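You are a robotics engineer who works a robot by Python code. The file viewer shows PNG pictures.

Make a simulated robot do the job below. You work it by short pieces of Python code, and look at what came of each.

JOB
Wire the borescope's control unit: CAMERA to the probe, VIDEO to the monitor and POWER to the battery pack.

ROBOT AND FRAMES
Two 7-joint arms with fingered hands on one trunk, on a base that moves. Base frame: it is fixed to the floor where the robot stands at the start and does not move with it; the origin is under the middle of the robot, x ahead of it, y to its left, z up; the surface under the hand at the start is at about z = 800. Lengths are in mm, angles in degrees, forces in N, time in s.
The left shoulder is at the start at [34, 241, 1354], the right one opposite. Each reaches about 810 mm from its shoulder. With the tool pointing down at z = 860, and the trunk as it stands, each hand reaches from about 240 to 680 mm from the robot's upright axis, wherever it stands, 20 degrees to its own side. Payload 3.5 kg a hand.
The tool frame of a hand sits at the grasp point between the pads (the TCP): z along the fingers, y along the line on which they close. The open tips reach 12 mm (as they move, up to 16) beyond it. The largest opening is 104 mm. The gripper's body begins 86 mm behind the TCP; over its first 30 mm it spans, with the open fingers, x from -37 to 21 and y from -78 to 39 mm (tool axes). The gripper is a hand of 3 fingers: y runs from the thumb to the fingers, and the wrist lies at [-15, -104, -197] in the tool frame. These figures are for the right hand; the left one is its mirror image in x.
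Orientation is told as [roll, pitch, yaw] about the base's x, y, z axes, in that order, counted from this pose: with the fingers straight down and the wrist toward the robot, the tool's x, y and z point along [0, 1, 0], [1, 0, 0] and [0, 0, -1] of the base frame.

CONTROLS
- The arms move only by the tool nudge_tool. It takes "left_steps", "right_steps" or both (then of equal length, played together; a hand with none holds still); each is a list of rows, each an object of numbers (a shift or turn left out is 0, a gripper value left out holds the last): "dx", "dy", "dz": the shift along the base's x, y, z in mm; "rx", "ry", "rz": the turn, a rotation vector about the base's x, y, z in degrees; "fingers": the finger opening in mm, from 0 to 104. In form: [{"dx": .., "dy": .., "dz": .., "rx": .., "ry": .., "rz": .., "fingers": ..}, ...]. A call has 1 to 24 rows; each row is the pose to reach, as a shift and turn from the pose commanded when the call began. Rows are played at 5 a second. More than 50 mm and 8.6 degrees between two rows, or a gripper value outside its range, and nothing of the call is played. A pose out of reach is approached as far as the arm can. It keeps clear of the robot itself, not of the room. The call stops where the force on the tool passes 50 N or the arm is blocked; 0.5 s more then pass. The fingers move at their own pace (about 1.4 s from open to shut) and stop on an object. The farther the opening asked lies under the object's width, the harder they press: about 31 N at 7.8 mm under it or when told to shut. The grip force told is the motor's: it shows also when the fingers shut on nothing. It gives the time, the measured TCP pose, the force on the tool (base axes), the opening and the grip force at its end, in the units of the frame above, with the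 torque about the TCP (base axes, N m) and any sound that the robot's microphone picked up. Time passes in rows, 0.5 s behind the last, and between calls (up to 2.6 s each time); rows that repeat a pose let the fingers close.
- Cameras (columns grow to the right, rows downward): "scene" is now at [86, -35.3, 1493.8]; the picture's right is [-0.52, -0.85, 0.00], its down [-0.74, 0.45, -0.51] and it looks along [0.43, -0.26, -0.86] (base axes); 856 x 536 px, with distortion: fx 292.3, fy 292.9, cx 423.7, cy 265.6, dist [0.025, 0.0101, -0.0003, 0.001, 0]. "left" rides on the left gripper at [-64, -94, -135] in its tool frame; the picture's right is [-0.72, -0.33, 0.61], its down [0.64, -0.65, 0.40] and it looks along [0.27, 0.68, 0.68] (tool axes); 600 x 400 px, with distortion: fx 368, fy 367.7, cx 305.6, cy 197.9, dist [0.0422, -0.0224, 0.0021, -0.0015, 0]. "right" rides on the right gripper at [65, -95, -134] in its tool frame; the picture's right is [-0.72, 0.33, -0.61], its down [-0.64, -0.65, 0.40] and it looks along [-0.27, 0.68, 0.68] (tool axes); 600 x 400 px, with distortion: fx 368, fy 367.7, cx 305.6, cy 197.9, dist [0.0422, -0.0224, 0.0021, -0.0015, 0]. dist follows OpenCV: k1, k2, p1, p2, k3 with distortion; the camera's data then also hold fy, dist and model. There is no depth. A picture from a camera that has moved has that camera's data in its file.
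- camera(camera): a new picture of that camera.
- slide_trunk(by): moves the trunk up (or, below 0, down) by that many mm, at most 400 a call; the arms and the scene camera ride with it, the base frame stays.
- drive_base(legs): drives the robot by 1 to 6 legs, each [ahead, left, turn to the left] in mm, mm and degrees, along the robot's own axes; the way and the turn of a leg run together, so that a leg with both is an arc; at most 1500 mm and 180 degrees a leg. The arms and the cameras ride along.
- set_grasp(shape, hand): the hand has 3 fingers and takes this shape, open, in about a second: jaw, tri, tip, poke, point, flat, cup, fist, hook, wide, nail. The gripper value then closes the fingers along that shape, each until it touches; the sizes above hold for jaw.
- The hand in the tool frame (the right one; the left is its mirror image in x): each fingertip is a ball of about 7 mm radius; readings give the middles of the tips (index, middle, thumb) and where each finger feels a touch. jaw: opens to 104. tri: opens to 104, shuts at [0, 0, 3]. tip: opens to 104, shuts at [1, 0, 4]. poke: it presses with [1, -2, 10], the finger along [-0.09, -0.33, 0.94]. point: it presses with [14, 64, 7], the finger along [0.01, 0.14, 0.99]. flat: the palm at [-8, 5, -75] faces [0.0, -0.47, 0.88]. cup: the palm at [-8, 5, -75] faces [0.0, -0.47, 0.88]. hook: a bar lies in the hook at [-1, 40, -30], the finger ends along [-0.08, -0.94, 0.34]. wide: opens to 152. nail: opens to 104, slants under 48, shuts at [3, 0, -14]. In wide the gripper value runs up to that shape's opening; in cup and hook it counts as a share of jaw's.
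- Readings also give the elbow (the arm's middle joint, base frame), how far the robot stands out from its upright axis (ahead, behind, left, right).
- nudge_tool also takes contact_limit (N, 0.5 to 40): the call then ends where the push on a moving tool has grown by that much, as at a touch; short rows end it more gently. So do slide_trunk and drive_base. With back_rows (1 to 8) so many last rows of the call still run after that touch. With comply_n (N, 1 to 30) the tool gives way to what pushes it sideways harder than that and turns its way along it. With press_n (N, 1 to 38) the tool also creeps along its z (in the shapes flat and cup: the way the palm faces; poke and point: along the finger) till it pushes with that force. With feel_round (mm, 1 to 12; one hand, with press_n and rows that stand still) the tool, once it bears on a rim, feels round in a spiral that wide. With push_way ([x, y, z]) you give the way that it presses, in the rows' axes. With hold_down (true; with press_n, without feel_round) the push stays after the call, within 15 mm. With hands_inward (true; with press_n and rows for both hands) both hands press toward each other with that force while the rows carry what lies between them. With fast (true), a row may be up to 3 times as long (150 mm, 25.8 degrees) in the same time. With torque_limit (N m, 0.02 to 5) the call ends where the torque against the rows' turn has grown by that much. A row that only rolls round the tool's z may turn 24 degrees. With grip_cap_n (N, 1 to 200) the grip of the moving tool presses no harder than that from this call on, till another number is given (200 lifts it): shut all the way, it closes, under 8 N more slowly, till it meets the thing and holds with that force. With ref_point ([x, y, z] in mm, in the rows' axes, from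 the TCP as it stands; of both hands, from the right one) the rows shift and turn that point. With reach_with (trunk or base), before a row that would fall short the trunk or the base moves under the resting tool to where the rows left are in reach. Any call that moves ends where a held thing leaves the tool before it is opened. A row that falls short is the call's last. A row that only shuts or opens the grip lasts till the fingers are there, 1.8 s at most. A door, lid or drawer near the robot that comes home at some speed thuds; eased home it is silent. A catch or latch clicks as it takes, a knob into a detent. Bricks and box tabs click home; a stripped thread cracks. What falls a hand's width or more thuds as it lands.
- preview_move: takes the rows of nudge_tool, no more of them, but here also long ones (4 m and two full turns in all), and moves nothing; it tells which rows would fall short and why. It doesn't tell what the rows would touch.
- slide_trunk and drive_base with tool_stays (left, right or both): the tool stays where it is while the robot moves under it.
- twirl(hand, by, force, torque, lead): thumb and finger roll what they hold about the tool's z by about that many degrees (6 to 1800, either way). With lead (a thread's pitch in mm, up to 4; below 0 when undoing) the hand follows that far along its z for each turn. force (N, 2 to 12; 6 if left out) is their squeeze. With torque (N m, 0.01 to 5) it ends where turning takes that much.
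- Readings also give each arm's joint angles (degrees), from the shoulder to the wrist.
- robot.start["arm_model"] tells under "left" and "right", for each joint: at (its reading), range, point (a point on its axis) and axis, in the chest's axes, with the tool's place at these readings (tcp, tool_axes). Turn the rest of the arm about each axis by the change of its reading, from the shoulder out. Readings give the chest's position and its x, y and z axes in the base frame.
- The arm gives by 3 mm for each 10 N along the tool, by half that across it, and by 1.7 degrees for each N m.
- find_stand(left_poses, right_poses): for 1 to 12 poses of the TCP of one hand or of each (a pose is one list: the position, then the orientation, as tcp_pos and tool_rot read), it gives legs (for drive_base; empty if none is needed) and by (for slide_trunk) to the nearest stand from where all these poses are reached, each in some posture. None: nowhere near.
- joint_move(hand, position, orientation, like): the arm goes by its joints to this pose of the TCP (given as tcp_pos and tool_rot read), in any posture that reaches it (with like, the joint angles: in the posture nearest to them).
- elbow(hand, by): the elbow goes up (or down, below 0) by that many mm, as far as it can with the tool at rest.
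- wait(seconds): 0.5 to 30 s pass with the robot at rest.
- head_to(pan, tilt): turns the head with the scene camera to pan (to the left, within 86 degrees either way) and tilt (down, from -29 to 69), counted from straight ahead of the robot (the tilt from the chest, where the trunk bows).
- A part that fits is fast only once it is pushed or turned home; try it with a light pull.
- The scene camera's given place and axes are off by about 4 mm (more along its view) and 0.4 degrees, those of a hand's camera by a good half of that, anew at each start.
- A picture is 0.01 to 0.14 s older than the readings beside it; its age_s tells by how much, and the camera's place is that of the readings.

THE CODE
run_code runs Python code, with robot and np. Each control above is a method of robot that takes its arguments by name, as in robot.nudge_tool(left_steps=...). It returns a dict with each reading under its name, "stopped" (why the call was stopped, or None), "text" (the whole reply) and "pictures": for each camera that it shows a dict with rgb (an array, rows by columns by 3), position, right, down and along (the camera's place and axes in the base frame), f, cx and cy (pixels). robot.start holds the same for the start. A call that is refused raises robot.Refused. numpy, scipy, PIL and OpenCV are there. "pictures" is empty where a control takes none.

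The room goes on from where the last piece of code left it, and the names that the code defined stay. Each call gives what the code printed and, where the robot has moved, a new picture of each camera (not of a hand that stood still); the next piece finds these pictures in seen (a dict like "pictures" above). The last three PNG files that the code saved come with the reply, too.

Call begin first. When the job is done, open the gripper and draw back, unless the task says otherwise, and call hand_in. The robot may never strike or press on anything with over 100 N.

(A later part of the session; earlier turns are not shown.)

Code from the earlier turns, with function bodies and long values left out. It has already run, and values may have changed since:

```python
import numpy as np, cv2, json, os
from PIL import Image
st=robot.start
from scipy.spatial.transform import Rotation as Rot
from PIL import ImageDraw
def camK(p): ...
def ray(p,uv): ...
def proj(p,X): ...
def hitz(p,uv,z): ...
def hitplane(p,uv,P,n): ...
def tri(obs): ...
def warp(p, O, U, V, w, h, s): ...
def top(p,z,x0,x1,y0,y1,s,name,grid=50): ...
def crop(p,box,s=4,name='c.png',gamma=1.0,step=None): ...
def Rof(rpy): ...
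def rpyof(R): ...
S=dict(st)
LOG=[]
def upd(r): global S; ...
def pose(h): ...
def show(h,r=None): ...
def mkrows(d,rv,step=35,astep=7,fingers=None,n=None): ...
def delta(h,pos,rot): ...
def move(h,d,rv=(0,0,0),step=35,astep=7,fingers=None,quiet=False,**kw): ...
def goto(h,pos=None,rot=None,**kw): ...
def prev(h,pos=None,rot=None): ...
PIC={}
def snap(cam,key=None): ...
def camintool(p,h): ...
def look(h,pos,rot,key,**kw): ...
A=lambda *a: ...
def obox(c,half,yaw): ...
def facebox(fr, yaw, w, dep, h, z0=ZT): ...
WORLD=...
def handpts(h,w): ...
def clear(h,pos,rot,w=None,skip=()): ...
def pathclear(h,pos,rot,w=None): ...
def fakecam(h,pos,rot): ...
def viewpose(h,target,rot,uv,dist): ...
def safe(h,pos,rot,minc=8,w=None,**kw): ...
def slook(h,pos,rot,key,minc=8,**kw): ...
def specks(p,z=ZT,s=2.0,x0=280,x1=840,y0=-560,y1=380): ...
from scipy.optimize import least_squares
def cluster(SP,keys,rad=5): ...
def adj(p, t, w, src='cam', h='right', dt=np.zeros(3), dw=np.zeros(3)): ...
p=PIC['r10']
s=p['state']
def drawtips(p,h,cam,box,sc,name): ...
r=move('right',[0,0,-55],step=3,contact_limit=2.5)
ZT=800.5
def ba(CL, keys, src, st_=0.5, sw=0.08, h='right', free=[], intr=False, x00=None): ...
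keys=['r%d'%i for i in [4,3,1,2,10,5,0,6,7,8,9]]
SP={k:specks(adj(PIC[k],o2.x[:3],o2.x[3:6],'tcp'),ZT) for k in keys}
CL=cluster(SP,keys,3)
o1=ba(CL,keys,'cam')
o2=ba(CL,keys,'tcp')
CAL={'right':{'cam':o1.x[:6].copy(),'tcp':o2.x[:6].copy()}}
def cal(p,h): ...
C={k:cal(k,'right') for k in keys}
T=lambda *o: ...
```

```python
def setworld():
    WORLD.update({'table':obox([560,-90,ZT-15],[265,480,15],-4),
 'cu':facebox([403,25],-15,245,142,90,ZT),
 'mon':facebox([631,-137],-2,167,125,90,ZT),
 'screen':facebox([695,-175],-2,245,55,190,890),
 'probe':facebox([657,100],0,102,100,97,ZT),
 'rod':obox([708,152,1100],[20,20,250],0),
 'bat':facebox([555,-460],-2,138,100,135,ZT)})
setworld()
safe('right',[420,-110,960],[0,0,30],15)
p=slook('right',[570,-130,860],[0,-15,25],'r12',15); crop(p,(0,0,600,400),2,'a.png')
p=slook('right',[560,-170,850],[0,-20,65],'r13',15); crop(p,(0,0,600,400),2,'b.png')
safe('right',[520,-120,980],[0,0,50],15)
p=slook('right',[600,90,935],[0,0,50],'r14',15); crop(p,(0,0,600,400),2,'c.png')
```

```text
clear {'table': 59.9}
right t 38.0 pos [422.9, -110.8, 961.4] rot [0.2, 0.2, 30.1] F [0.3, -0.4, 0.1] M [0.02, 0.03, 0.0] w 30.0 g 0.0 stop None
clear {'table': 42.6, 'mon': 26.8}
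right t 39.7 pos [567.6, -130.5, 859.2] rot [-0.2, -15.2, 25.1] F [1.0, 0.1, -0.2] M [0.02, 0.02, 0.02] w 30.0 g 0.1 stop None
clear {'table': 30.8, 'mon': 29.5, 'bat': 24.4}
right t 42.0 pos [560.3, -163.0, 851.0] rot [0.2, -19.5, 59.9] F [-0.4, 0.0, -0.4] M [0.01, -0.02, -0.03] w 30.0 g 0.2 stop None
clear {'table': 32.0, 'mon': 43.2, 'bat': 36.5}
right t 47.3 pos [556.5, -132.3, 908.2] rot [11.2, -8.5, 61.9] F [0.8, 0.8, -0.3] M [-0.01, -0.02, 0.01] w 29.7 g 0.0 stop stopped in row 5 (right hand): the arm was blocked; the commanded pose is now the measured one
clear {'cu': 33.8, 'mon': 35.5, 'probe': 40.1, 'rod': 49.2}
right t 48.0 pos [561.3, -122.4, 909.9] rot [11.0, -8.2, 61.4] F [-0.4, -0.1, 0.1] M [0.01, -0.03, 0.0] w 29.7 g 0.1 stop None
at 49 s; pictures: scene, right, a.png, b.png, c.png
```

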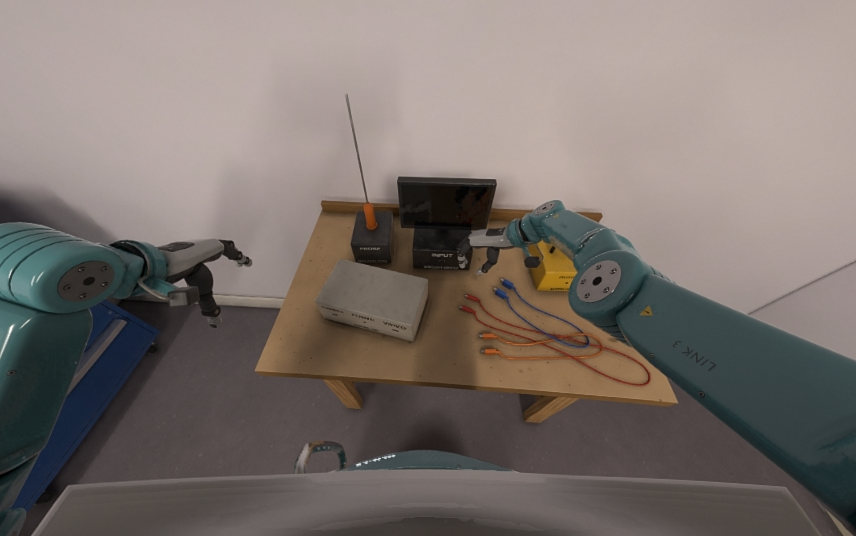

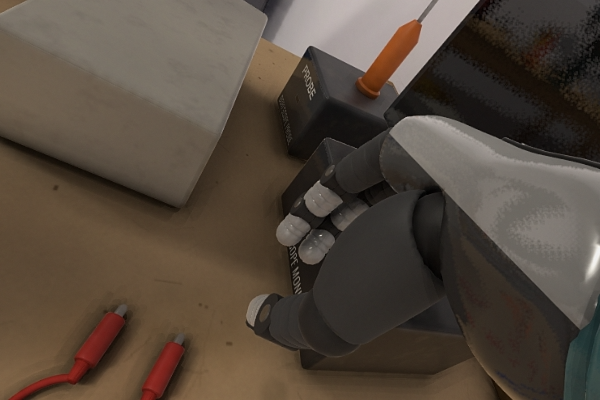

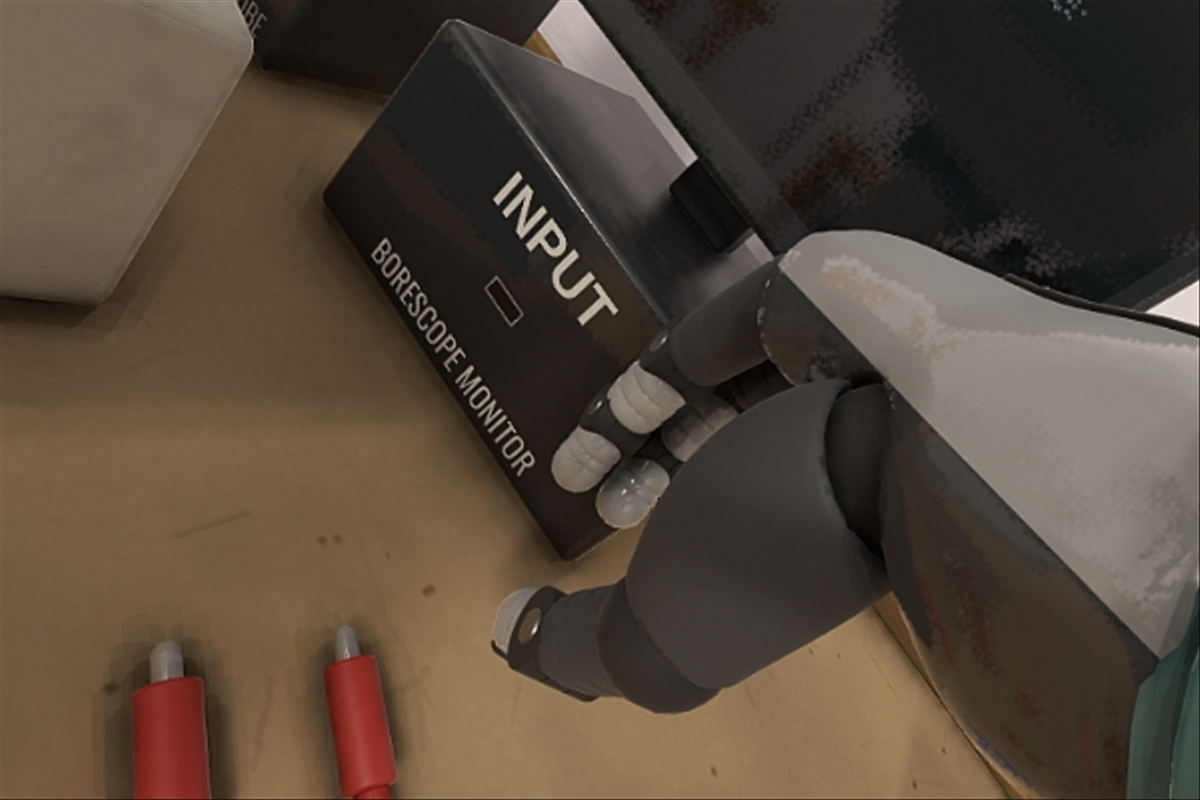

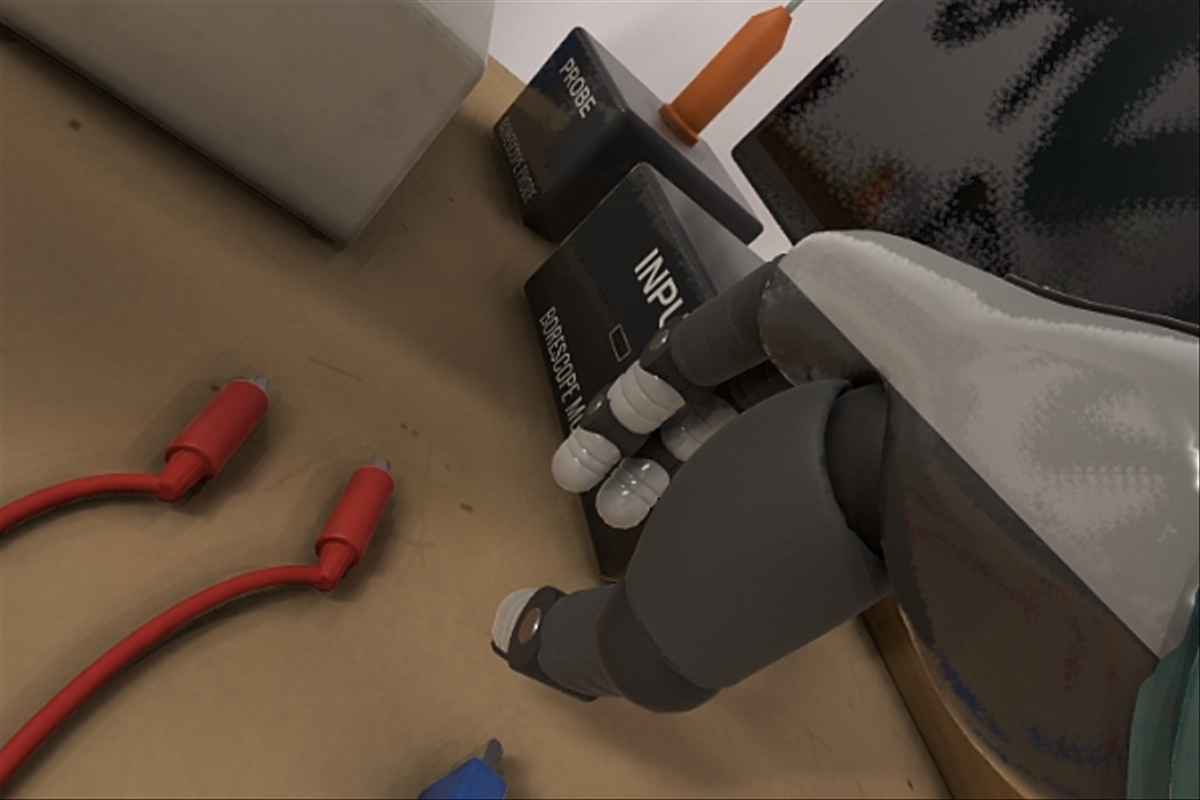

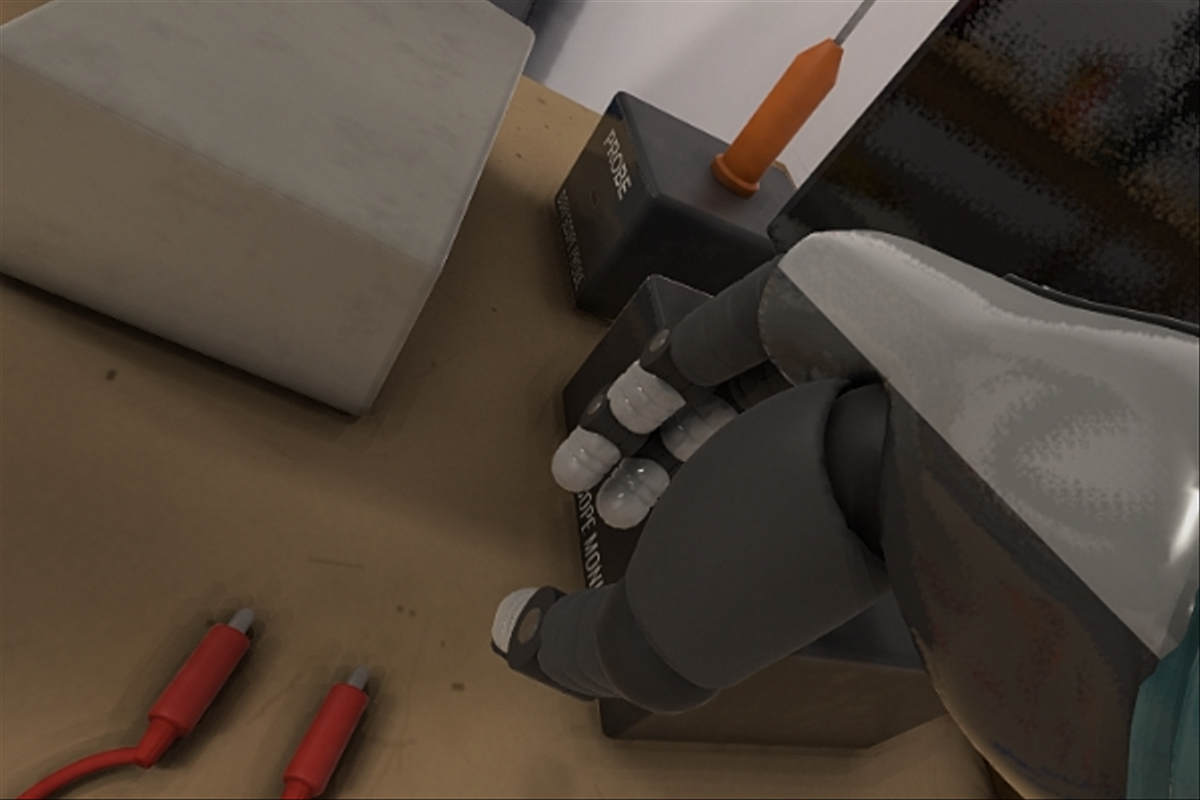

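```python
for l in LOG[-8:]: print(l['t'],l['right_tcp_pos'],l['right_tool_rot'],l['right_joint angles'],l['right_elbow'],l['chest position'])
print(LOG[-3]['text'][-900:])
print(LOG[-2]['text'][-900:])
print(st['arm_model']['right']['range'])
```

```text
38.0 [422.9, -110.8, 961.4] [0.2, 0.2, 30.1] [48.5, 42.4, -76.5, 112.7, 29.0, -58.2, 45.9] [216.2, -419.5, 1191.6] [13.6, 0.2, 1356.8]
39.7 [567.6, -130.5, 859.2] [-0.2, -15.2, 25.1] [43.8, 25.6, -72.7, 63.6, 15.4, -18.7, 44.5] [229.6, -345.1, 1149.0] [13.6, 0.1, 1356.5]
40.2 [567.6, -130.1, 859.6] [-0.3, -15.4, 25.1] [43.6, 25.6, -72.4, 63.8, 14.9, -18.8, 44.6] [228.7, -346.6, 1145.8] [13.7, 0.1, 1356.5]
42.0 [560.3, -163.0, 851.0] [0.2, -19.5, 59.9] [57.9, 11.3, -129.0, 11.1, 27.5, 50.0, 61.8] [269.1, -279.3, 1173.4] [13.8, -0.3, 1356.5]
42.5 [560.4, -163.0, 851.0] [0.2, -19.5, 59.9] [58.0, 11.4, -128.9, 11.2, 27.5, 49.9, 61.8] [269.1, -279.3, 1173.4] [13.7, 0.1, 1356.5]
47.3 [556.5, -132.3, 908.2] [11.2, -8.5, 61.9] [63.9, 3.6, -147.8, 1.2, 23.3, 62.0, 90.4] [288.6, -245.9, 1192.7] [14.9, -0.6, 1360.8]
48.0 [561.3, -122.4, 909.9] [11.0, -8.2, 61.4] [64.9, 2.8, -147.8, 2.9, 22.5, 59.8, 91.4] [293.0, -238.8, 1199.5] [14.9, -0.9, 1360.8]
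48.5 [561.3, -122.6, 909.9] [11.0, -8.2, 61.4] [64.8, 2.9, -147.8, 2.8, 22.5, 59.8, 91.4] [290.2, -240.9, 1197.1] [14.9, -0.7, 1360.8]
5, 37.6, 8.0, 134.9, 34.4, -93.5, 20.7]
left_elbow: [57.1, 429.1, 1125.9]
right_tcp_pos: [556.5, -132.3, 908.2]
right_tool_rot: [11.2, -8.5, 61.9]
right_wrist_force: [0.8, 0.8, -0.3]
right_moment: [-0.01, -0.02, 0.01]
right_width: 29.7
right_gripper_force: 0.0
right_shape: jaw
right_fingertips: [[5.6, 21.9, 3.4], [-10.0, 22.3, 3.5], [0.2, -23.6, 2.9]]
right_joint angles: [63.9, 3.6, -147.8, 1.2, 23.3, 62.0, 90.4]
right_elbow: [288.6, -245.9, 1192.7]
right joints allow a turn about the tool's z of: [0.0, 0.0]
trunk travel left (down, up): [-454.0, 300.0]
robot x, y, heading: [0.4, -1.4, -0.3]
stands out: [606.0, 240.0, 501.0, 334.0]
chest position: [14.9, -0.6, 1360.8]
chest axes: [[0.9993, 0.0, -0.0373], [0.0, 1.0, 0.0001], [0.0373, -0.0001, 0.9993]]
head pan, tilt: [-0.1, 52.0]
stops so far: 1
stopped in row 5 (right hand): the arm was blocked; the commanded pose is now the measured one
, 429.1, 1125.9]
right_tcp_pos: [561.3, -122.4, 909.9]
right_tool_rot: [11.0, -8.2, 61.4]
right_wrist_force: [-0.4, -0.1, 0.1]
right_moment: [0.01, -0.03, 0.0]
right_width: 29.7
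right_gripper_force: 0.1
right_shape: jaw
right_fingertips: [[5.6, 21.9, 3.4], [-10.0, 22.3, 3.5], [0.2, -23.6, 2.9]]
right_joint angles: [64.9, 2.8, -147.8, 2.9, 22.5, 59.8, 91.4]
right_elbow: [293.0, -238.8, 1199.5]
right hand out of reach, approached as far as the arm can: row 1 (row 1: joint 3, 4 at its end (1 is at the shoulder); short by 22.0 mm and 2.0 degrees)
right joints allow a turn about the tool's z of: [0.0, 0.0]
trunk travel left (down, up): [-454.0, 300.0]
robot x, y, heading: [0.4, -1.4, -0.3]
stands out: [609.0, 240.0, 501.0, 322.0]
chest position: [14.9, -0.9, 1360.8]
chest axes: [[0.9993, 0.0, -0.0373], [0.0, 1.0, 0.0002], [0.0373, -0.0002, 0.9993]]
head pan, tilt: [-0.1, 52.0]
stops so far: 1
[[-66.0, 170.0], [-23.0, 147.0], [-147.0, 147.0], [2.0, 144.0], [-164.0, 164.0], [-115.0, 115.0], [-172.0, 172.0]]
at 49 s; pictures: none, as the robot has not moved
```

```python
AM=st['arm_model']
def fk(h,q,chest=None):
    m=AM[h]; R=np.eye(3); t=np.zeros(3); pts=[]
    for i in range(7):
        p=np.array(m['point'][i]); a=np.array(m['axis'][i]); a=a/np.linalg.norm(a)
        pts.append(R@p+t)
        Ri=Rot.from_rotvec(a*np.radians(q[i]-m['at'][i])).as_matrix()
        t=R@(p-Ri@p)+t; R=R@Ri
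    tcp=R@np.array(m['tcp'])+t; Rt=R@np.array(m['tool_axes']).T
    cp,ca=chest if chest else (np.array(S['chest position']),np.array(S['chest axes']).T)
    return cp+ca@tcp,ca@Rt,[cp+ca@p for p in pts]
x=fk('right',S['right_joint angles']); print(x[0],rpyof(x[1]),x[2][3])
prev('right',[450,-160,960],[0,0,45])
prev('right',[480,-130,930],[5,-10,55])
```

```text
[ 561.88 -123.85  909.07] [10.98 -8.16 61.41] [ 292.   -241.16 1199.76]
right hand would fall short: row 1, 2, 3, 4, 5, 6, 7, 8, 9, 10, 11, 12 (row 1: joint 3, 4 at its end (1 is at the shoulder); short by 11.0 mm and 2.0 degrees; another posture of the arm reaches the last pose; with reach_with the robot looks for a place from which the rows are in reach)
right fingertips at the last pose, as now bent (base frame): [[461.0, -140.0, 956.0], [472.0, -151.0, 956.0], [433.0, -176.0, 957.0]]
right hand would fall short: row 1, 2, 3, 4, 5, 6, 7, 8, 9, 10, 11, 12 (row 1: joint 3, 4 at its end (1 is at the shoulder); short by 7.0 mm and 1.0 degrees; another posture of the arm reaches the last pose; with reach_with the robot looks for a place from which the rows are in reach)
right fingertips at the last pose, as now bent (base frame): [[487.0, -108.0, 930.0], [500.0, -117.0, 929.0], [466.0, -147.0, 923.0]]
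at 49 s; pictures: scene
```

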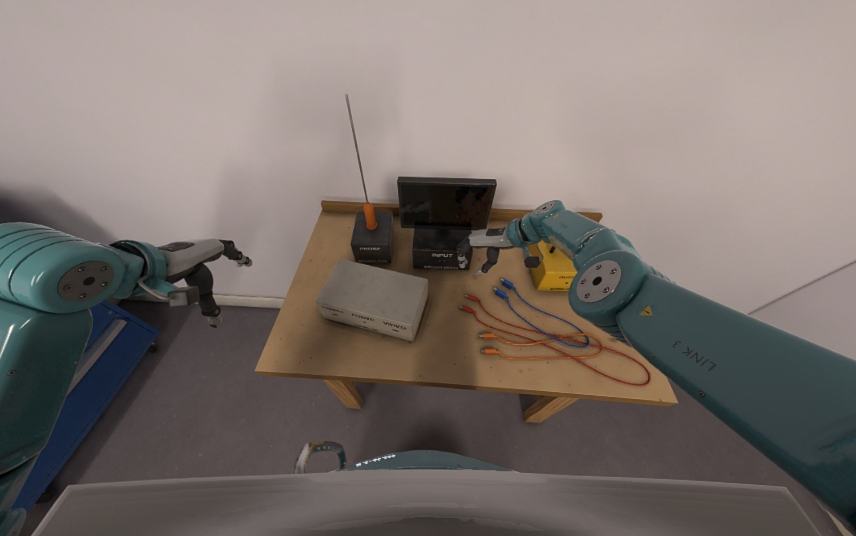

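```python
def ik(h,pos,rot,q0,chest=None,wq=0.02):
    Rt=np.array(rot,float); Rt=Rof(Rt) if Rt.ndim==1 else Rt
    lo,hi=np.array(AM[h]['range']).T.copy(); lo[3]=25
    q0=np.clip(np.array(q0,float),lo+3,hi-3)
    def res(q):
        p,R,_=fk(h,q,chest)
        return np.r_[p-pos,3*Rot.from_matrix(R@Rt.T).as_rotvec(degrees=True),wq*(q-q0)]
    o=least_squares(res,q0,bounds=(lo+2,hi-2))
    return o.x,np.linalg.norm(o.fun[:6])
for q4 in (2,10,15,20,25,30,40):
    q=list(S['right_joint angles']); q[3]=q4; x=fk('right',q); print(q4,np.linalg.norm(x[2][5]-x[2][1]).round(1))
ch=(np.array(S['chest position'])+[0,0,120],np.array(S['chest axes']).T)
q0=np.array(S['right_joint angles'])
for tp,tr in [([450,-200,1080],[0,0,30]),([480,-160,1080],[0,0,45])]:
    q1,e=ik('right',A(*tp),tr,[48.5,42.4,-76.5,112.7,29,-58.2,45.9],ch); print(q1,e)
    for f in np.linspace(0,1,8):
        p,R,_=fk('right',q0+(q1-q0)*f,ch); print(p,rpyof(R),min(clear('right',p,R).values()))
```

```text
2 580.9
10 582.8
15 582.6
20 581.2
25 578.7
30 575.2
40 564.8
[ 50.27  53.77 -76.49 107.44  40.18 -44.86  34.27] 0.008597150279953178
[ 561.88 -123.85 1029.07] [10.98 -8.16 61.41] 90.4
[ 548.41 -142.69  974.56] [ 12.57 -10.63  50.73] 94.0
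[ 530.11 -153.05  940.18] [ 13.41 -10.8   41.01] 83.2
[ 512.07 -157.25  928.34] [13.32 -9.33 33.28] 94.2
[ 496.97 -159.61  939.47] [12.19 -7.03 28.22] 112.4
[ 484.19 -165.15  971.65] [ 9.87 -4.6  26.09] 139.2
[ 470.16 -177.97 1020.55] [ 5.99 -2.34 26.82] 170.1
[ 450. -200. 1080.] [-0. -0. 30.] 197.6
[ 54.78  45.2  -76.78  95.62  58.2  -41.99   7.46] 0.02496754559151883
[ 561.88 -123.85 1029.07] [10.98 -8.16 61.41] 90.4
[ 565.51 -133.08  989.55] [  9.58 -13.81  52.59] 88.6
[ 563.81 -141.19  963.4 ] [  8.2  -15.89  43.81] 77.7
[ 556.45 -146.56  952.22] [  6.89 -14.83  36.73] 72.1
[ 544.1  -148.41  958.31] [  5.62 -11.62  32.73] 84.1
[ 527.64 -148.44  983.09] [ 4.34 -7.51 32.68] 112.4
[ 506.84 -150.74 1025.27] [ 2.72 -3.54 36.86] 143.5
[ 479.99 -160.   1080.  ] [-0.01 -0.   44.99] 176.7
at 49 s; pictures: none, as the robot has not moved
```

```python
r=upd(robot.slide_trunk(by=150)); show('right'); print(S['chest position'],S['chest axes'],S['right_joint angles'])
try:
    r=upd(robot.joint_move(hand='right',position=[450,-200,1110],orientation=[0,0,30],like=[50,54,-76,107,40,-45,34])); show('right'); print(S['right_joint angles'])
except robot.Refused as e: print('refused',e)
```

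```text
right t 50.9 pos [561.3, -121.7, 1072.5] rot [9.8, -8.9, 61.7] F [1.2, 0.9, -0.1] M [0.04, 0.03, 0.01] w 29.7 g 0.1 stop None
[2.1, -0.1, 1510.1] [[1.0, 0.0, -0.0052], [0.0, 1.0, -0.0003], [0.0052, 0.0003, 1.0]] [64.7, 4.9, -118.1, 6.7, -7.7, 57.7, 92.5]
right t 54.1 pos [449.3, -199.6, 1110.0] rot [-0.2, 0.0, 29.9] F [0.0, 0.1, -0.3] M [-0.02, -0.01, 0.02] w 29.7 g 0.1 stop None
[48.7, 52.3, -75.3, 104.6, 42.0, -44.9, 31.8]
at 54 s; pictures: scene, right, left
```

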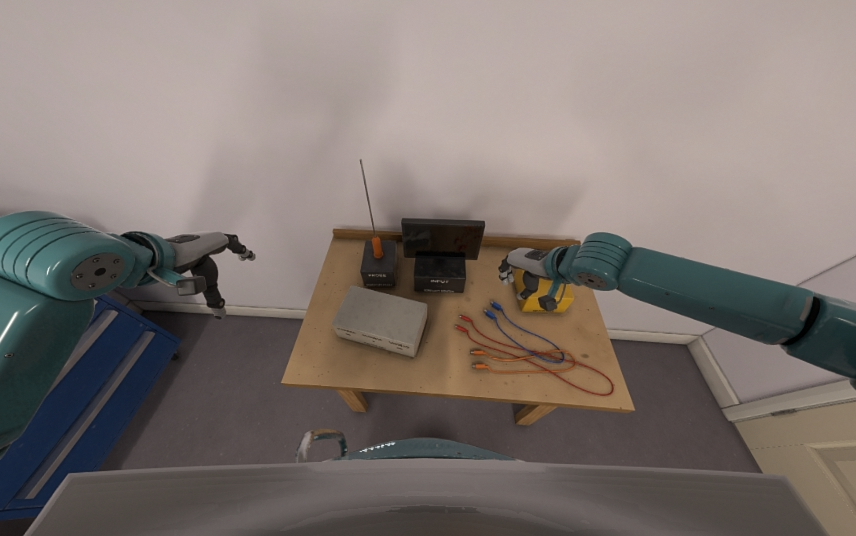

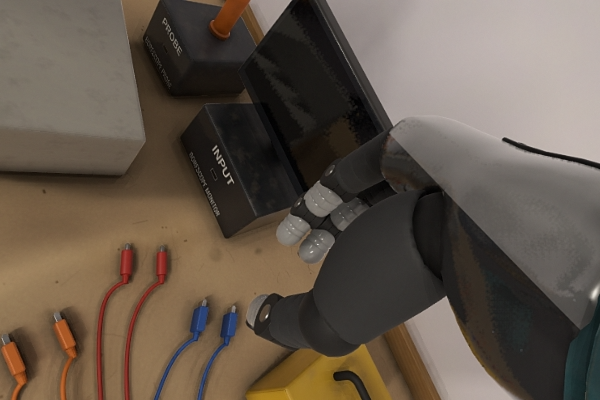

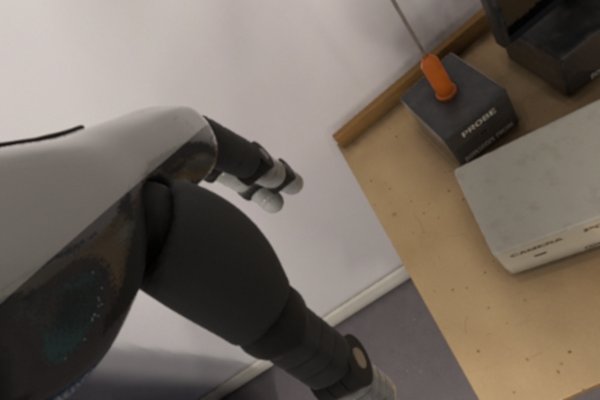

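```python
snap('right','r15'); snap('left','l1')
goto('left',[420,330,1110],[0,0,0])
r=upd(robot.slide_trunk(by=-150,tool_stays='both')); show('right'); show('left'); print(S['chest position'],S['chest axes'])
ims=[]
for sh in('tri','tip','nail','jaw'):
    upd(robot.set_grasp(shape=sh,hand='right'))
    upd(robot.nudge_tool(right_steps=[dict(fingers=18)]))
    print(sh,S['right_fingertips'],S['right_width'])
    ims.append(np.array(crop(snap('right'),(220,110,460,370),2.5,None,0.7)))
Image.fromarray(np.vstack([np.hstack(ims[:2]),np.hstack(ims[2:])])).save('a.png')
```

```text
left t 55.5 pos [421.9, 330.0, 1109.4] rot [-0.1, 0.1, 0.0] F [1.0, -0.5, -0.6] M [0.01, -0.01, 0.01] w 103.5 g 0.0 stop None
right t 58.3 pos [449.3, -200.0, 1110.2] rot [-0.2, 0.0, 29.8] F [0.0, -0.2, 0.1] M [-0.02, 0.01, 0.02] w 29.7 g 0.0 stop None
left t 58.3 pos [422.0, 331.8, 1110.2] rot [-0.1, 0.0, 0.0] F [0.0, 0.7, -0.6] M [0.0, -0.02, 0.04] w 103.5 g 0.1 stop None
[13.7, -0.1, 1361.4] [[0.9993, 0.0, -0.0367], [0.0, 1.0, 0.0], [0.0367, 0.0, 0.9993]]
tri [[9.1, 15.5, 4.2], [-8.9, 16.5, 4.4], [0.4, -14.9, 2.7]] 17.1
tip [[1.0, 12.7, 3.4], [-9.1, -3.3, -47.2], [0.0, -14.0, 2.1]] 14.7
nail [[3.2, 12.7, -15.6], [-9.1, -5.2, -47.8], [2.9, -14.8, -16.0]] 18.1
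jaw [[6.2, 14.5, 3.6], [-11.2, 15.6, 2.6], [0.8, -16.0, 2.4]] 18.2
at 71 s; pictures: scene, right, left, a.png
```

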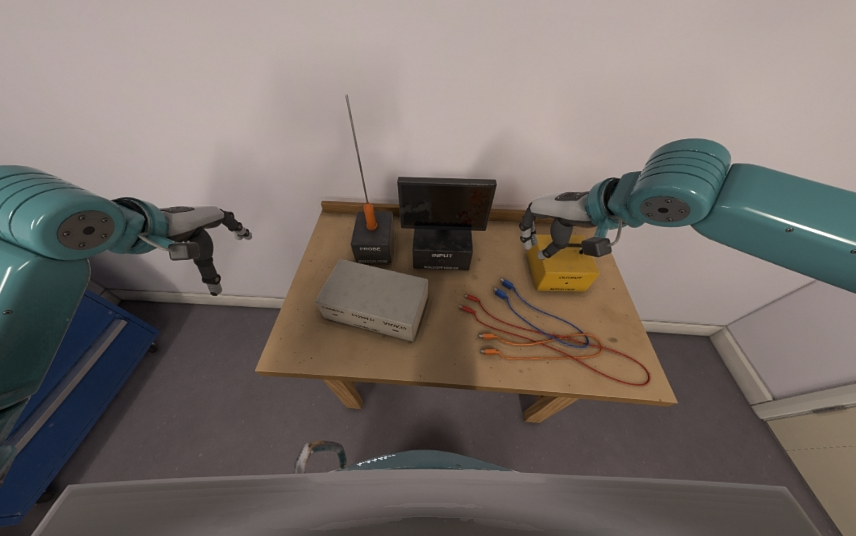

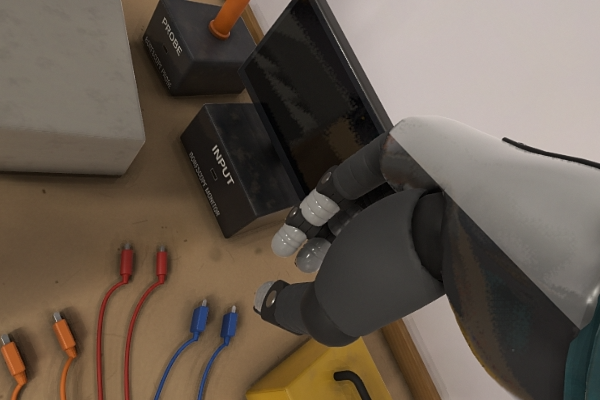

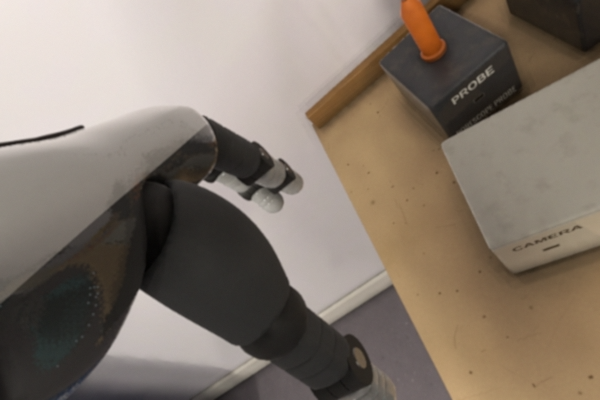

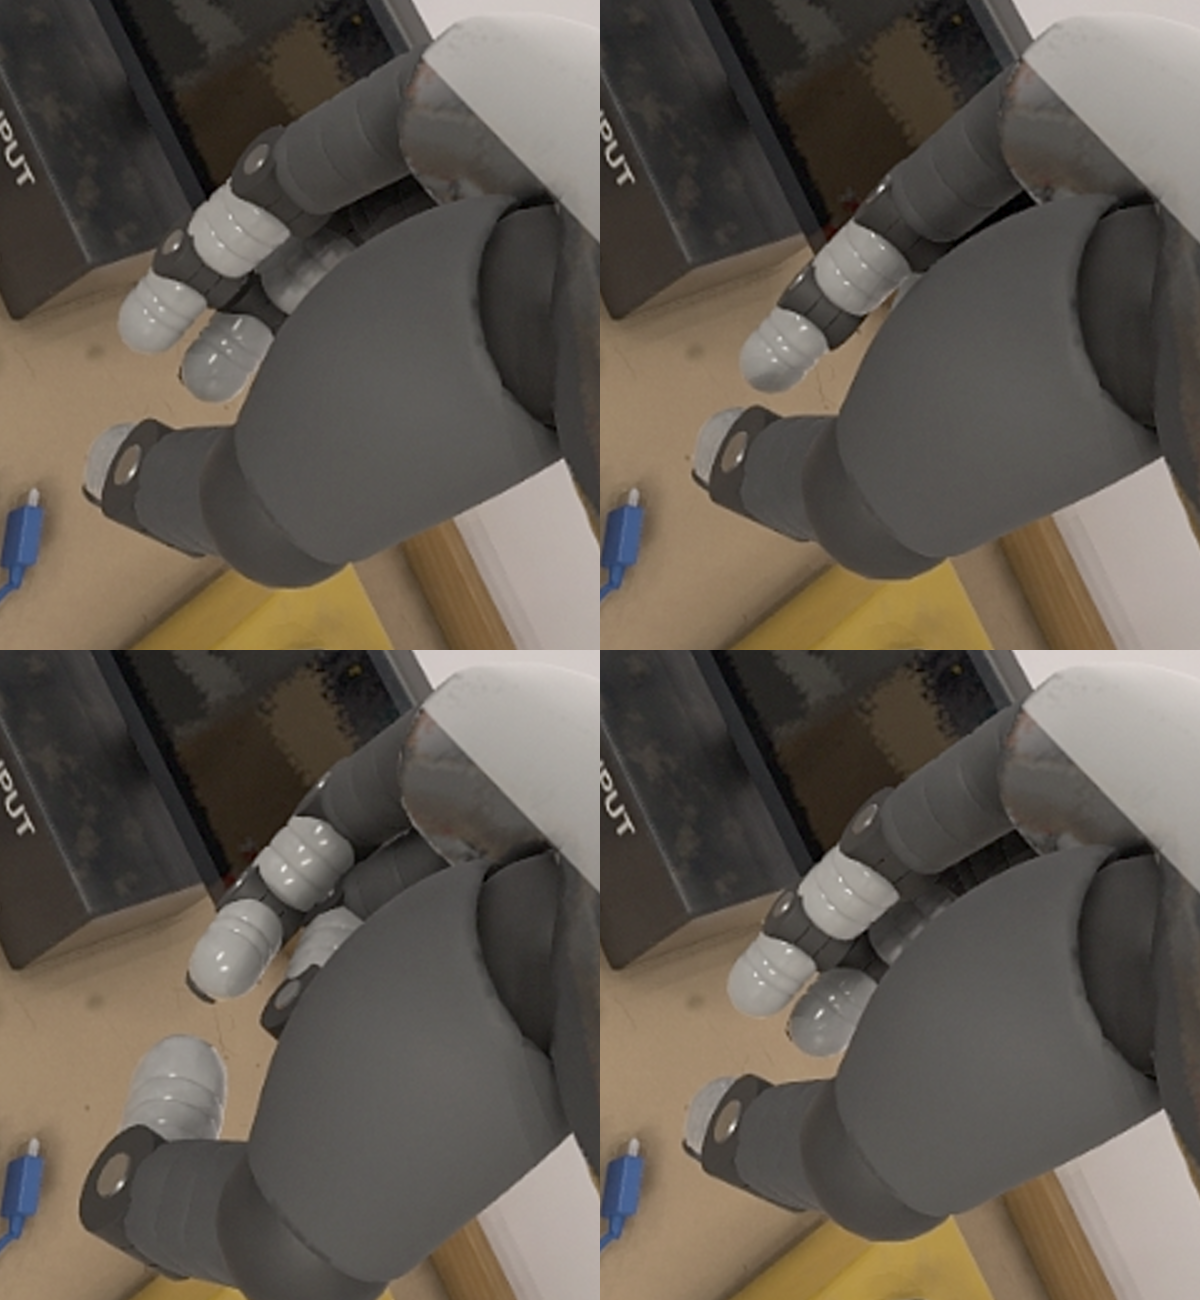

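```python
for k in('r12','r13','r14','r15'): C[k]=cal(k,'right')
DIM={'O':dict(L=28.5,W=16,T=9.5,nl=9.5,nw=12,nt=4.5),'B':dict(L=28,W=21,T=11,nl=7.5,nw=14,nt=4.5),'R':dict(L=28,W=12,T=12,nl=7.5,nw=5.5,nt=5.5)}
def plugR(az,el=0,roll=0):
    # columns: axis, wide way, thin way; roll 0 = lying flat
    return Rot.from_euler('ZYX',[az,-el,roll],degrees=True).as_matrix()
def boxedges(x0,x1,w,t):
    V=np.array([[x,y,z] for x in(x0,x1) for y in(-w/2,w/2) for z in(-t/2,t/2)])
    return [(V[i],V[j]) for i in range(8) for j in range(i+1,8) if bin(i^j).count('1')==1]
def cyledges(x0,x1,d):
    a=np.linspace(0,2*np.pi,17); E=[]
    for x in(x0,x1): E+=[(A(x,d/2*np.cos(a[i]),d/2*np.sin(a[i])),A(x,d/2*np.cos(a[i+1]),d/2*np.sin(a[i+1]))) for i in range(16)]
    return E+[(A(x0,0,0),A(x1,0,0))]
def plugedges(k):
    D=DIM[k]
    if k=='R': return cyledges(-D['L']/2,D['L']/2,D['W'])+cyledges(D['L']/2,D['L']/2+D['nl'],D['nw'])
    return boxedges(-D['L']/2,D['L']/2,D['W'],D['T'])+boxedges(D['L']/2,D['L']/2+D['nl'],D['nw'],D['nt'])+[(A(-D['L']/2,0,0),A(-D['L']/2-10,0,0))]
def overlay(cam,ctr,items,half=32,size=450,gamma=0.7):
    uv=proj(cam,ctr)[0]; hw=half*cam['f']/np.dot(np.array(ctr)-cam['position'],cam['along']); sc=size/(2*hw)
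    x0,y0=uv-hw
    a=(255*(cam['rgb']/255.)**gamma).astype(np.uint8)
    im=Image.fromarray(cv2.warpAffine(a,np.array([[1/sc,0,x0],[0,1/sc,y0]]),(size,size),flags=cv2.INTER_CUBIC|cv2.WARP_INVERSE_MAP)); d=ImageDraw.Draw(im)
    for E,c,R in items:
        for a_,b_ in E:
            q=(proj(cam,[c+R@a_,c+R@b_])-[x0,y0])*sc; d.line([tuple(q[0]),tuple(q[1])],fill=(0,255,0))
    d.text((3,3),'x0 %.1f y0 %.1f sc %.2f'%(x0,y0,sc),fill=(255,255,0))
    return np.array(im)
def sheet(ims,name,n=3):
    while len(ims)%n: ims=ims+[np.zeros_like(ims[0])]
    Image.fromarray(np.vstack([np.hstack(ims[i:i+n]) for i in range(0,len(ims),n)])).save(name)
O1=(A(417,-163,ZT+8),plugR(90,0,90)); B1=(A(546,-214,ZT+10.5),plugR(49,0,90))
ims=[overlay(C[k],O1[0],[(plugedges('O'),*O1)]) for k in('r3','r4','r15')]+[overlay(C[k],B1[0],[(plugedges('B'),*B1)]) for k in('r2','r3','r15')]
sheet(ims,'a.png')
```

```text
at 71 s; pictures: a.png
```

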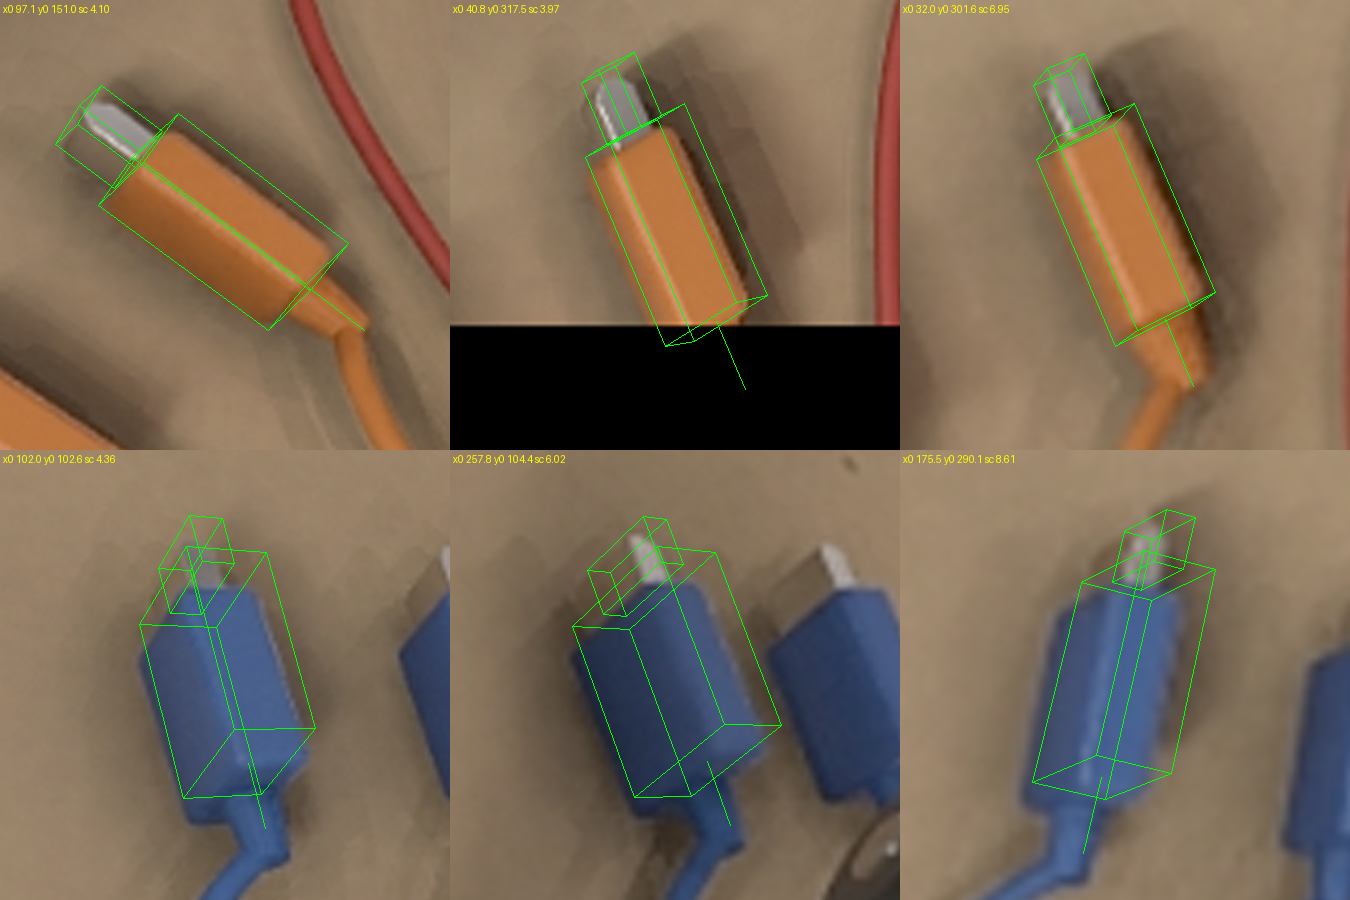

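```python
from scipy import ndimage as ndi
from scipy.spatial import ConvexHull
def cscore(rgb,k):
    a=rgb.astype(np.float32)+2; s=a.sum(2); r,g,b=a[...,0]/s,a[...,1]/s,a[...,2]/s
    if k=='O': return (r-b-0.37)*((g-b)>0.06)-0.1*((g-b)<=0.06)
    if k=='R': return np.minimum(r-g-0.22,0.07-(g-b)+0.03)
    return b-r-0.04
def sdf(cam,k,up=4):
    key='sdf'+k
    if key not in cam:
        big=cv2.resize(cv2.GaussianBlur(cam['rgb'],(0,0),0.5),None,fx=up,fy=up,interpolation=cv2.INTER_CUBIC)
        m=cscore(big,k)>0
        m=ndi.binary_closing(m,iterations=3)
        cam[key]=((cv2.distanceTransform((~m).astype(np.uint8),cv2.DIST_L2,5)-cv2.distanceTransform(m.astype(np.uint8),cv2.DIST_L2,5))/up,up)
    return cam[key]
_u=np.random.RandomState(0).randn(400,3); _u/=np.linalg.norm(_u,axis=1)[:,None]
def bodypts(k,L,W,T):
    if k=='R':
        a=np.linspace(0,2*np.pi,48,endpoint=False)
        return np.concatenate([np.c_[np.full(48,x),d/2*np.cos(a),d/2*np.sin(a)] for x,d in((-L/2,W-1),(-L/2+.5,W),(L/2-.5,W),(L/2,W-1))])
    r=1.5; return np.sign(_u)*(A(L,W,T)/2-r)+_u*r
def outline(cam,P,n=60):
    uv=proj(cam,P); c=uv.mean(0); h=uv[ConvexHull(uv).vertices]
    ang=np.linspace(0,2*np.pi,n,endpoint=False); D=np.c_[np.cos(ang),np.sin(ang)]
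    e=np.roll(h,-1,0)-h; N=np.c_[e[:,1],-e[:,0]]; off=((h-c)*N).sum(1); den=D@N.T
    t=np.where(den>1e-9,off/np.maximum(den,1e-9),1e9).min(1)
    return c+D*t[:,None]
def fitplug(k,cams,c0,ang0,free='xya',dims=False,prior=None,verbose=True):
    D=DIM[k]; x0=np.r_[c0,ang0,D['L'],D['W'],D['T']].astype(float)
    idx=['xyzaer'.index(f) for f in free]+([6,7,8] if dims else [])
    def full(v):
        x=x0.copy(); x[idx]=v
        if dims and 'z' not in free: x[2]=ZT+(x[7] if abs(x[5])>45 or k=='R' else x[8])/2
        return x
    def res(v):
        x=full(v); P=bodypts(k,*x[6:])@plugR(*x[3:6]).T+x[:3]; r=[]
        for cam in cams:
            F,up=sdf(cam,k); o=outline(cam,P)
            ok=(o[:,0]>1)&(o[:,0]<cam['rgb'].shape[1]-2)&(o[:,1]>1)&(o[:,1]<cam['rgb'].shape[0]-2)
            r.append(ndi.map_coordinates(F,[(o[:,1]+.5)*up-.5,(o[:,0]+.5)*up-.5],order=1,mode='nearest')*ok)
        return np.concatenate(r+[0.02*(v-x0[idx])])
    v=x0[idx]
    for fs in(4,1.5,0.5):
        o=least_squares(lambda d:res(v+d),np.zeros(len(v)),loss='cauchy',f_scale=fs,jac=lambda d:np.array([(res(v+d+e)-res(v+d-e))/0.2 for e in np.eye(len(v))*0.1]).T,max_nfev=30); v=v+o.x
    x=full(v)
    if verbose: print(k,'c',x[:3],'az,el,roll',x[3:6],'dims',x[6:],'med|r|',np.median(np.abs(o.fun)).round(2))
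    return x
xO1=fitplug('O',[C[k] for k in('r3','r4','r15','r10')],A(417,-163,808),[90,0,90],dims=True)
xO2=fitplug('O',[C[k] for k in('r3','r15','r10')],A(376,-163,808),[90,0,90],dims=True)
xB1=fitplug('B',[C[k] for k in('r1','r2','r3','r15','r0')],A(542,-215,810),[49,0,90],dims=True)
xB2=fitplug('B',[C[k] for k in('r1','r2','r3','r15','r0')],A(574,-241,810),[49,0,90],dims=True)
xRA=fitplug('R',[C[k] for k in('r1','r3','r4','r13','r14','r15')],A(495,-116,806),[63,0,0],dims=True)
xRB=fitplug('R',[C[k] for k in('r1','r3','r4','r13','r12','r15')],A(531,-134,806),[63,0,0],dims=True)
```

```text
O c [ 416.57 -163.9   806.86] az,el,roll [90.77  0.   90.  ] dims [27.01 12.71  9.64] med|r| 0.65
O c [ 377.43 -164.08  806.66] az,el,roll [90.59  0.   90.  ] dims [26.84 12.32  9.71] med|r| 0.52
B c [ 541.68 -215.59  810.43] az,el,roll [50.94  0.   90.  ] dims [27.51 19.86 11.21] med|r| 0.38
B c [ 573.39 -240.3   810.14] az,el,roll [50.82  0.   90.  ] dims [27.42 19.28 11.15] med|r| 0.37
R c [ 495.27 -118.84  806.18] az,el,roll [65.4  0.   0. ] dims [29.59 11.36 12.  ] med|r| 0.81
R c [ 530.7  -136.14  806.24] az,el,roll [64.99  0.    0.  ] dims [30.48 11.48 12.  ] med|r| 0.89
at 71 s; pictures: none, as the robot has not moved
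```

```python
def chroma(cam,X):
    uv=proj(cam,X)[0].round().astype(int); a=cam['rgb'][uv[1]-1:uv[1]+2,uv[0]-1:uv[0]+2].reshape(-1,3).mean(0); return a.round(),((a+2)/(a+2).sum()).round(2)
for k in('r3','r4','r15'):
    print(k,'Otop',chroma(C[k],[416.5,-163,816]),'Oside',chroma(C[k],[411.7,-163,803]),'table',chroma(C[k],[400,-163,800.5]),'shadow',chroma(C[k],[409,-163,800.5]))
    print('  Rtop',chroma(C[k],[495,-118,812]),'Rside',chroma(C[k],[490,-116,805]),'Btop',chroma(C[k],[541,-215,820]),'Bside',chroma(C[k],[538,-211,805]))
ims=[]
for k in('r3','r15'):
    for c_,X in(('O',xO1[:3]),('R',xRA[:3]),('B',xB1[:3])):
        q=dict(C[k]); q['rgb']=np.where((cscore(q['rgb'],c_)>0)[...,None],255,q['rgb']).astype(np.uint8); ims.append(overlay(q,X,[],size=350))
sheet(ims,'a.png')
```

```text
r3 Otop (array([159.,  81.,  33.]), array([0.58, 0.3 , 0.13])) Oside (array([93., 49., 21.]), array([0.56, 0.3 , 0.14])) table (array([116.,  88.,  62.]), array([0.43, 0.33, 0.24])) shadow (array([86., 67., 48.]), array([0.42, 0.34, 0.24]))
  Rtop (array([100.,  29.,  24.]), array([0.64, 0.2 , 0.16])) Rside (array([69., 21., 14.]), array([0.64, 0.21, 0.15])) Btop (array([40., 54., 91.]), array([0.22, 0.29, 0.48])) Bside (array([15., 22., 40.]), array([0.2 , 0.29, 0.51]))
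r4 Otop (array([167.,  86.,  37.]), array([0.57, 0.3 , 0.13])) Oside (array([123.,  67.,  35.]), array([0.54, 0.3 , 0.16])) table (array([127.,  98.,  69.]), array([0.43, 0.33, 0.24])) shadow (array([89., 71., 52.]), array([0.42, 0.33, 0.25]))
  Rtop (array([114.,  35.,  30.]), array([0.63, 0.2 , 0.17])) Rside (array([86., 28., 20.]), array([0.63, 0.21, 0.16])) Btop (array([54., 49., 45.]), array([0.36, 0.33, 0.3 ])) Bside (array([55., 50., 47.]), array([0.36, 0.33, 0.31]))
r15 Otop (array([166.,  86.,  36.]), array([0.57, 0.3 , 0.13])) Oside (array([104.,  66.,  40.]), array([0.49, 0.31, 0.2 ])) table (array([121.,  94.,  68.]), array([0.43, 0.33, 0.24])) shadow (array([102.,  80.,  58.]), array([0.42, 0.33, 0.24]))
  Rtop (array([139.,  45.,  38.]), array([0.62, 0.2 , 0.17])) Rside (array([110.,  61.,  45.]), array([0.51, 0.28, 0.21])) Btop (array([ 41.,  66., 116.]), array([0.19, 0.3 , 0.51])) Bside (array([40., 46., 66.]), array([0.27, 0.3 , 0.43]))
at 71 s; pictures: a.png
```

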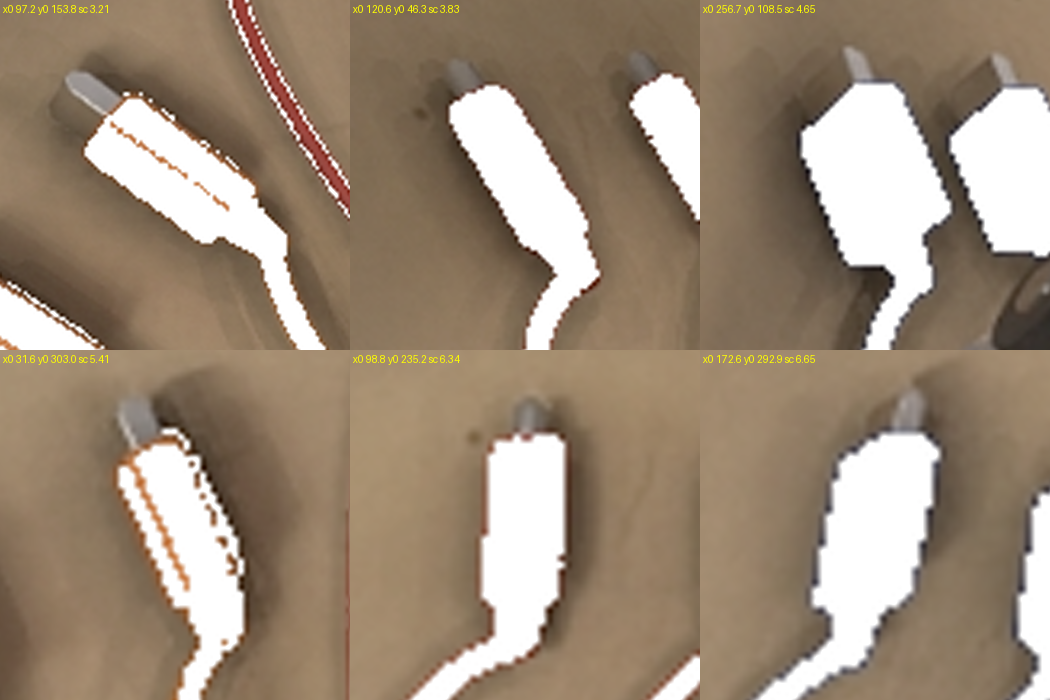

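```python
def cscore(rgb,k):
    a=rgb.astype(np.float32)+2; s=a.sum(2); r,g,b=a[...,0]/s,a[...,1]/s,a[...,2]/s
    if k=='O': return np.minimum(r-b-0.32,(g-b)-0.10)
    if k=='R': return np.minimum(r-g-0.25,0.10-(g-b))
    return b-r-0.04
for c in C.values():
    for k in('sdfO','sdfR'): c.pop(k,None)
xO1=fitplug('O',[C[k] for k in('r3','r4','r15','r10')],A(417,-163,808),[90,0,90],dims=True)
xO2=fitplug('O',[C[k] for k in('r3','r15','r10')],A(376,-163,808),[90,0,90],dims=True)
xRA=fitplug('R',[C[k] for k in('r1','r3','r4','r13','r14','r15')],A(495,-116,806),[63,0,0],dims=True)
DIM['O'].update(L=28,W=16,T=9); DIM['B'].update(L=28,W=20,T=11); DIM['R'].update(L=28,W=11.5,T=11.5)
xO1=fitplug('O',[C[k] for k in('r3','r4','r15','r10')],A(417,-163,ZT+8),[90,0,90])
it=lambda k,x:[(plugedges(k),x[:3],plugR(*x[3:6]))]
ims=[overlay(C[k],xO1[:3],it('O',xO1)) for k in('r3','r11','r10')]+[overlay(C[k],xB1[:3],it('B',xB1)) for k in('r2','r3')]+[overlay(C['r12'],xRB[:3],it('R',xRB))]
sheet(ims,'a.png')
```

```text
O c [ 416.18 -163.84  808.46] az,el,roll [90.58  0.   90.  ] dims [27.61 15.91  9.35] med|r| 0.71
O c [ 377.22 -163.62  806.85] az,el,roll [91.12  0.   90.  ] dims [28.67 12.71 10.21] med|r| 0.46
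R c [ 495.35 -118.56  806.04] az,el,roll [64.89  0.    0.  ] dims [29.35 11.09 12.  ] med|r| 0.92
O c [ 416.28 -163.86  808.5 ] az,el,roll [91.22  0.   90.  ] dims [28. 16.  9.] med|r| 0.64
at 71 s; pictures: a.png
```

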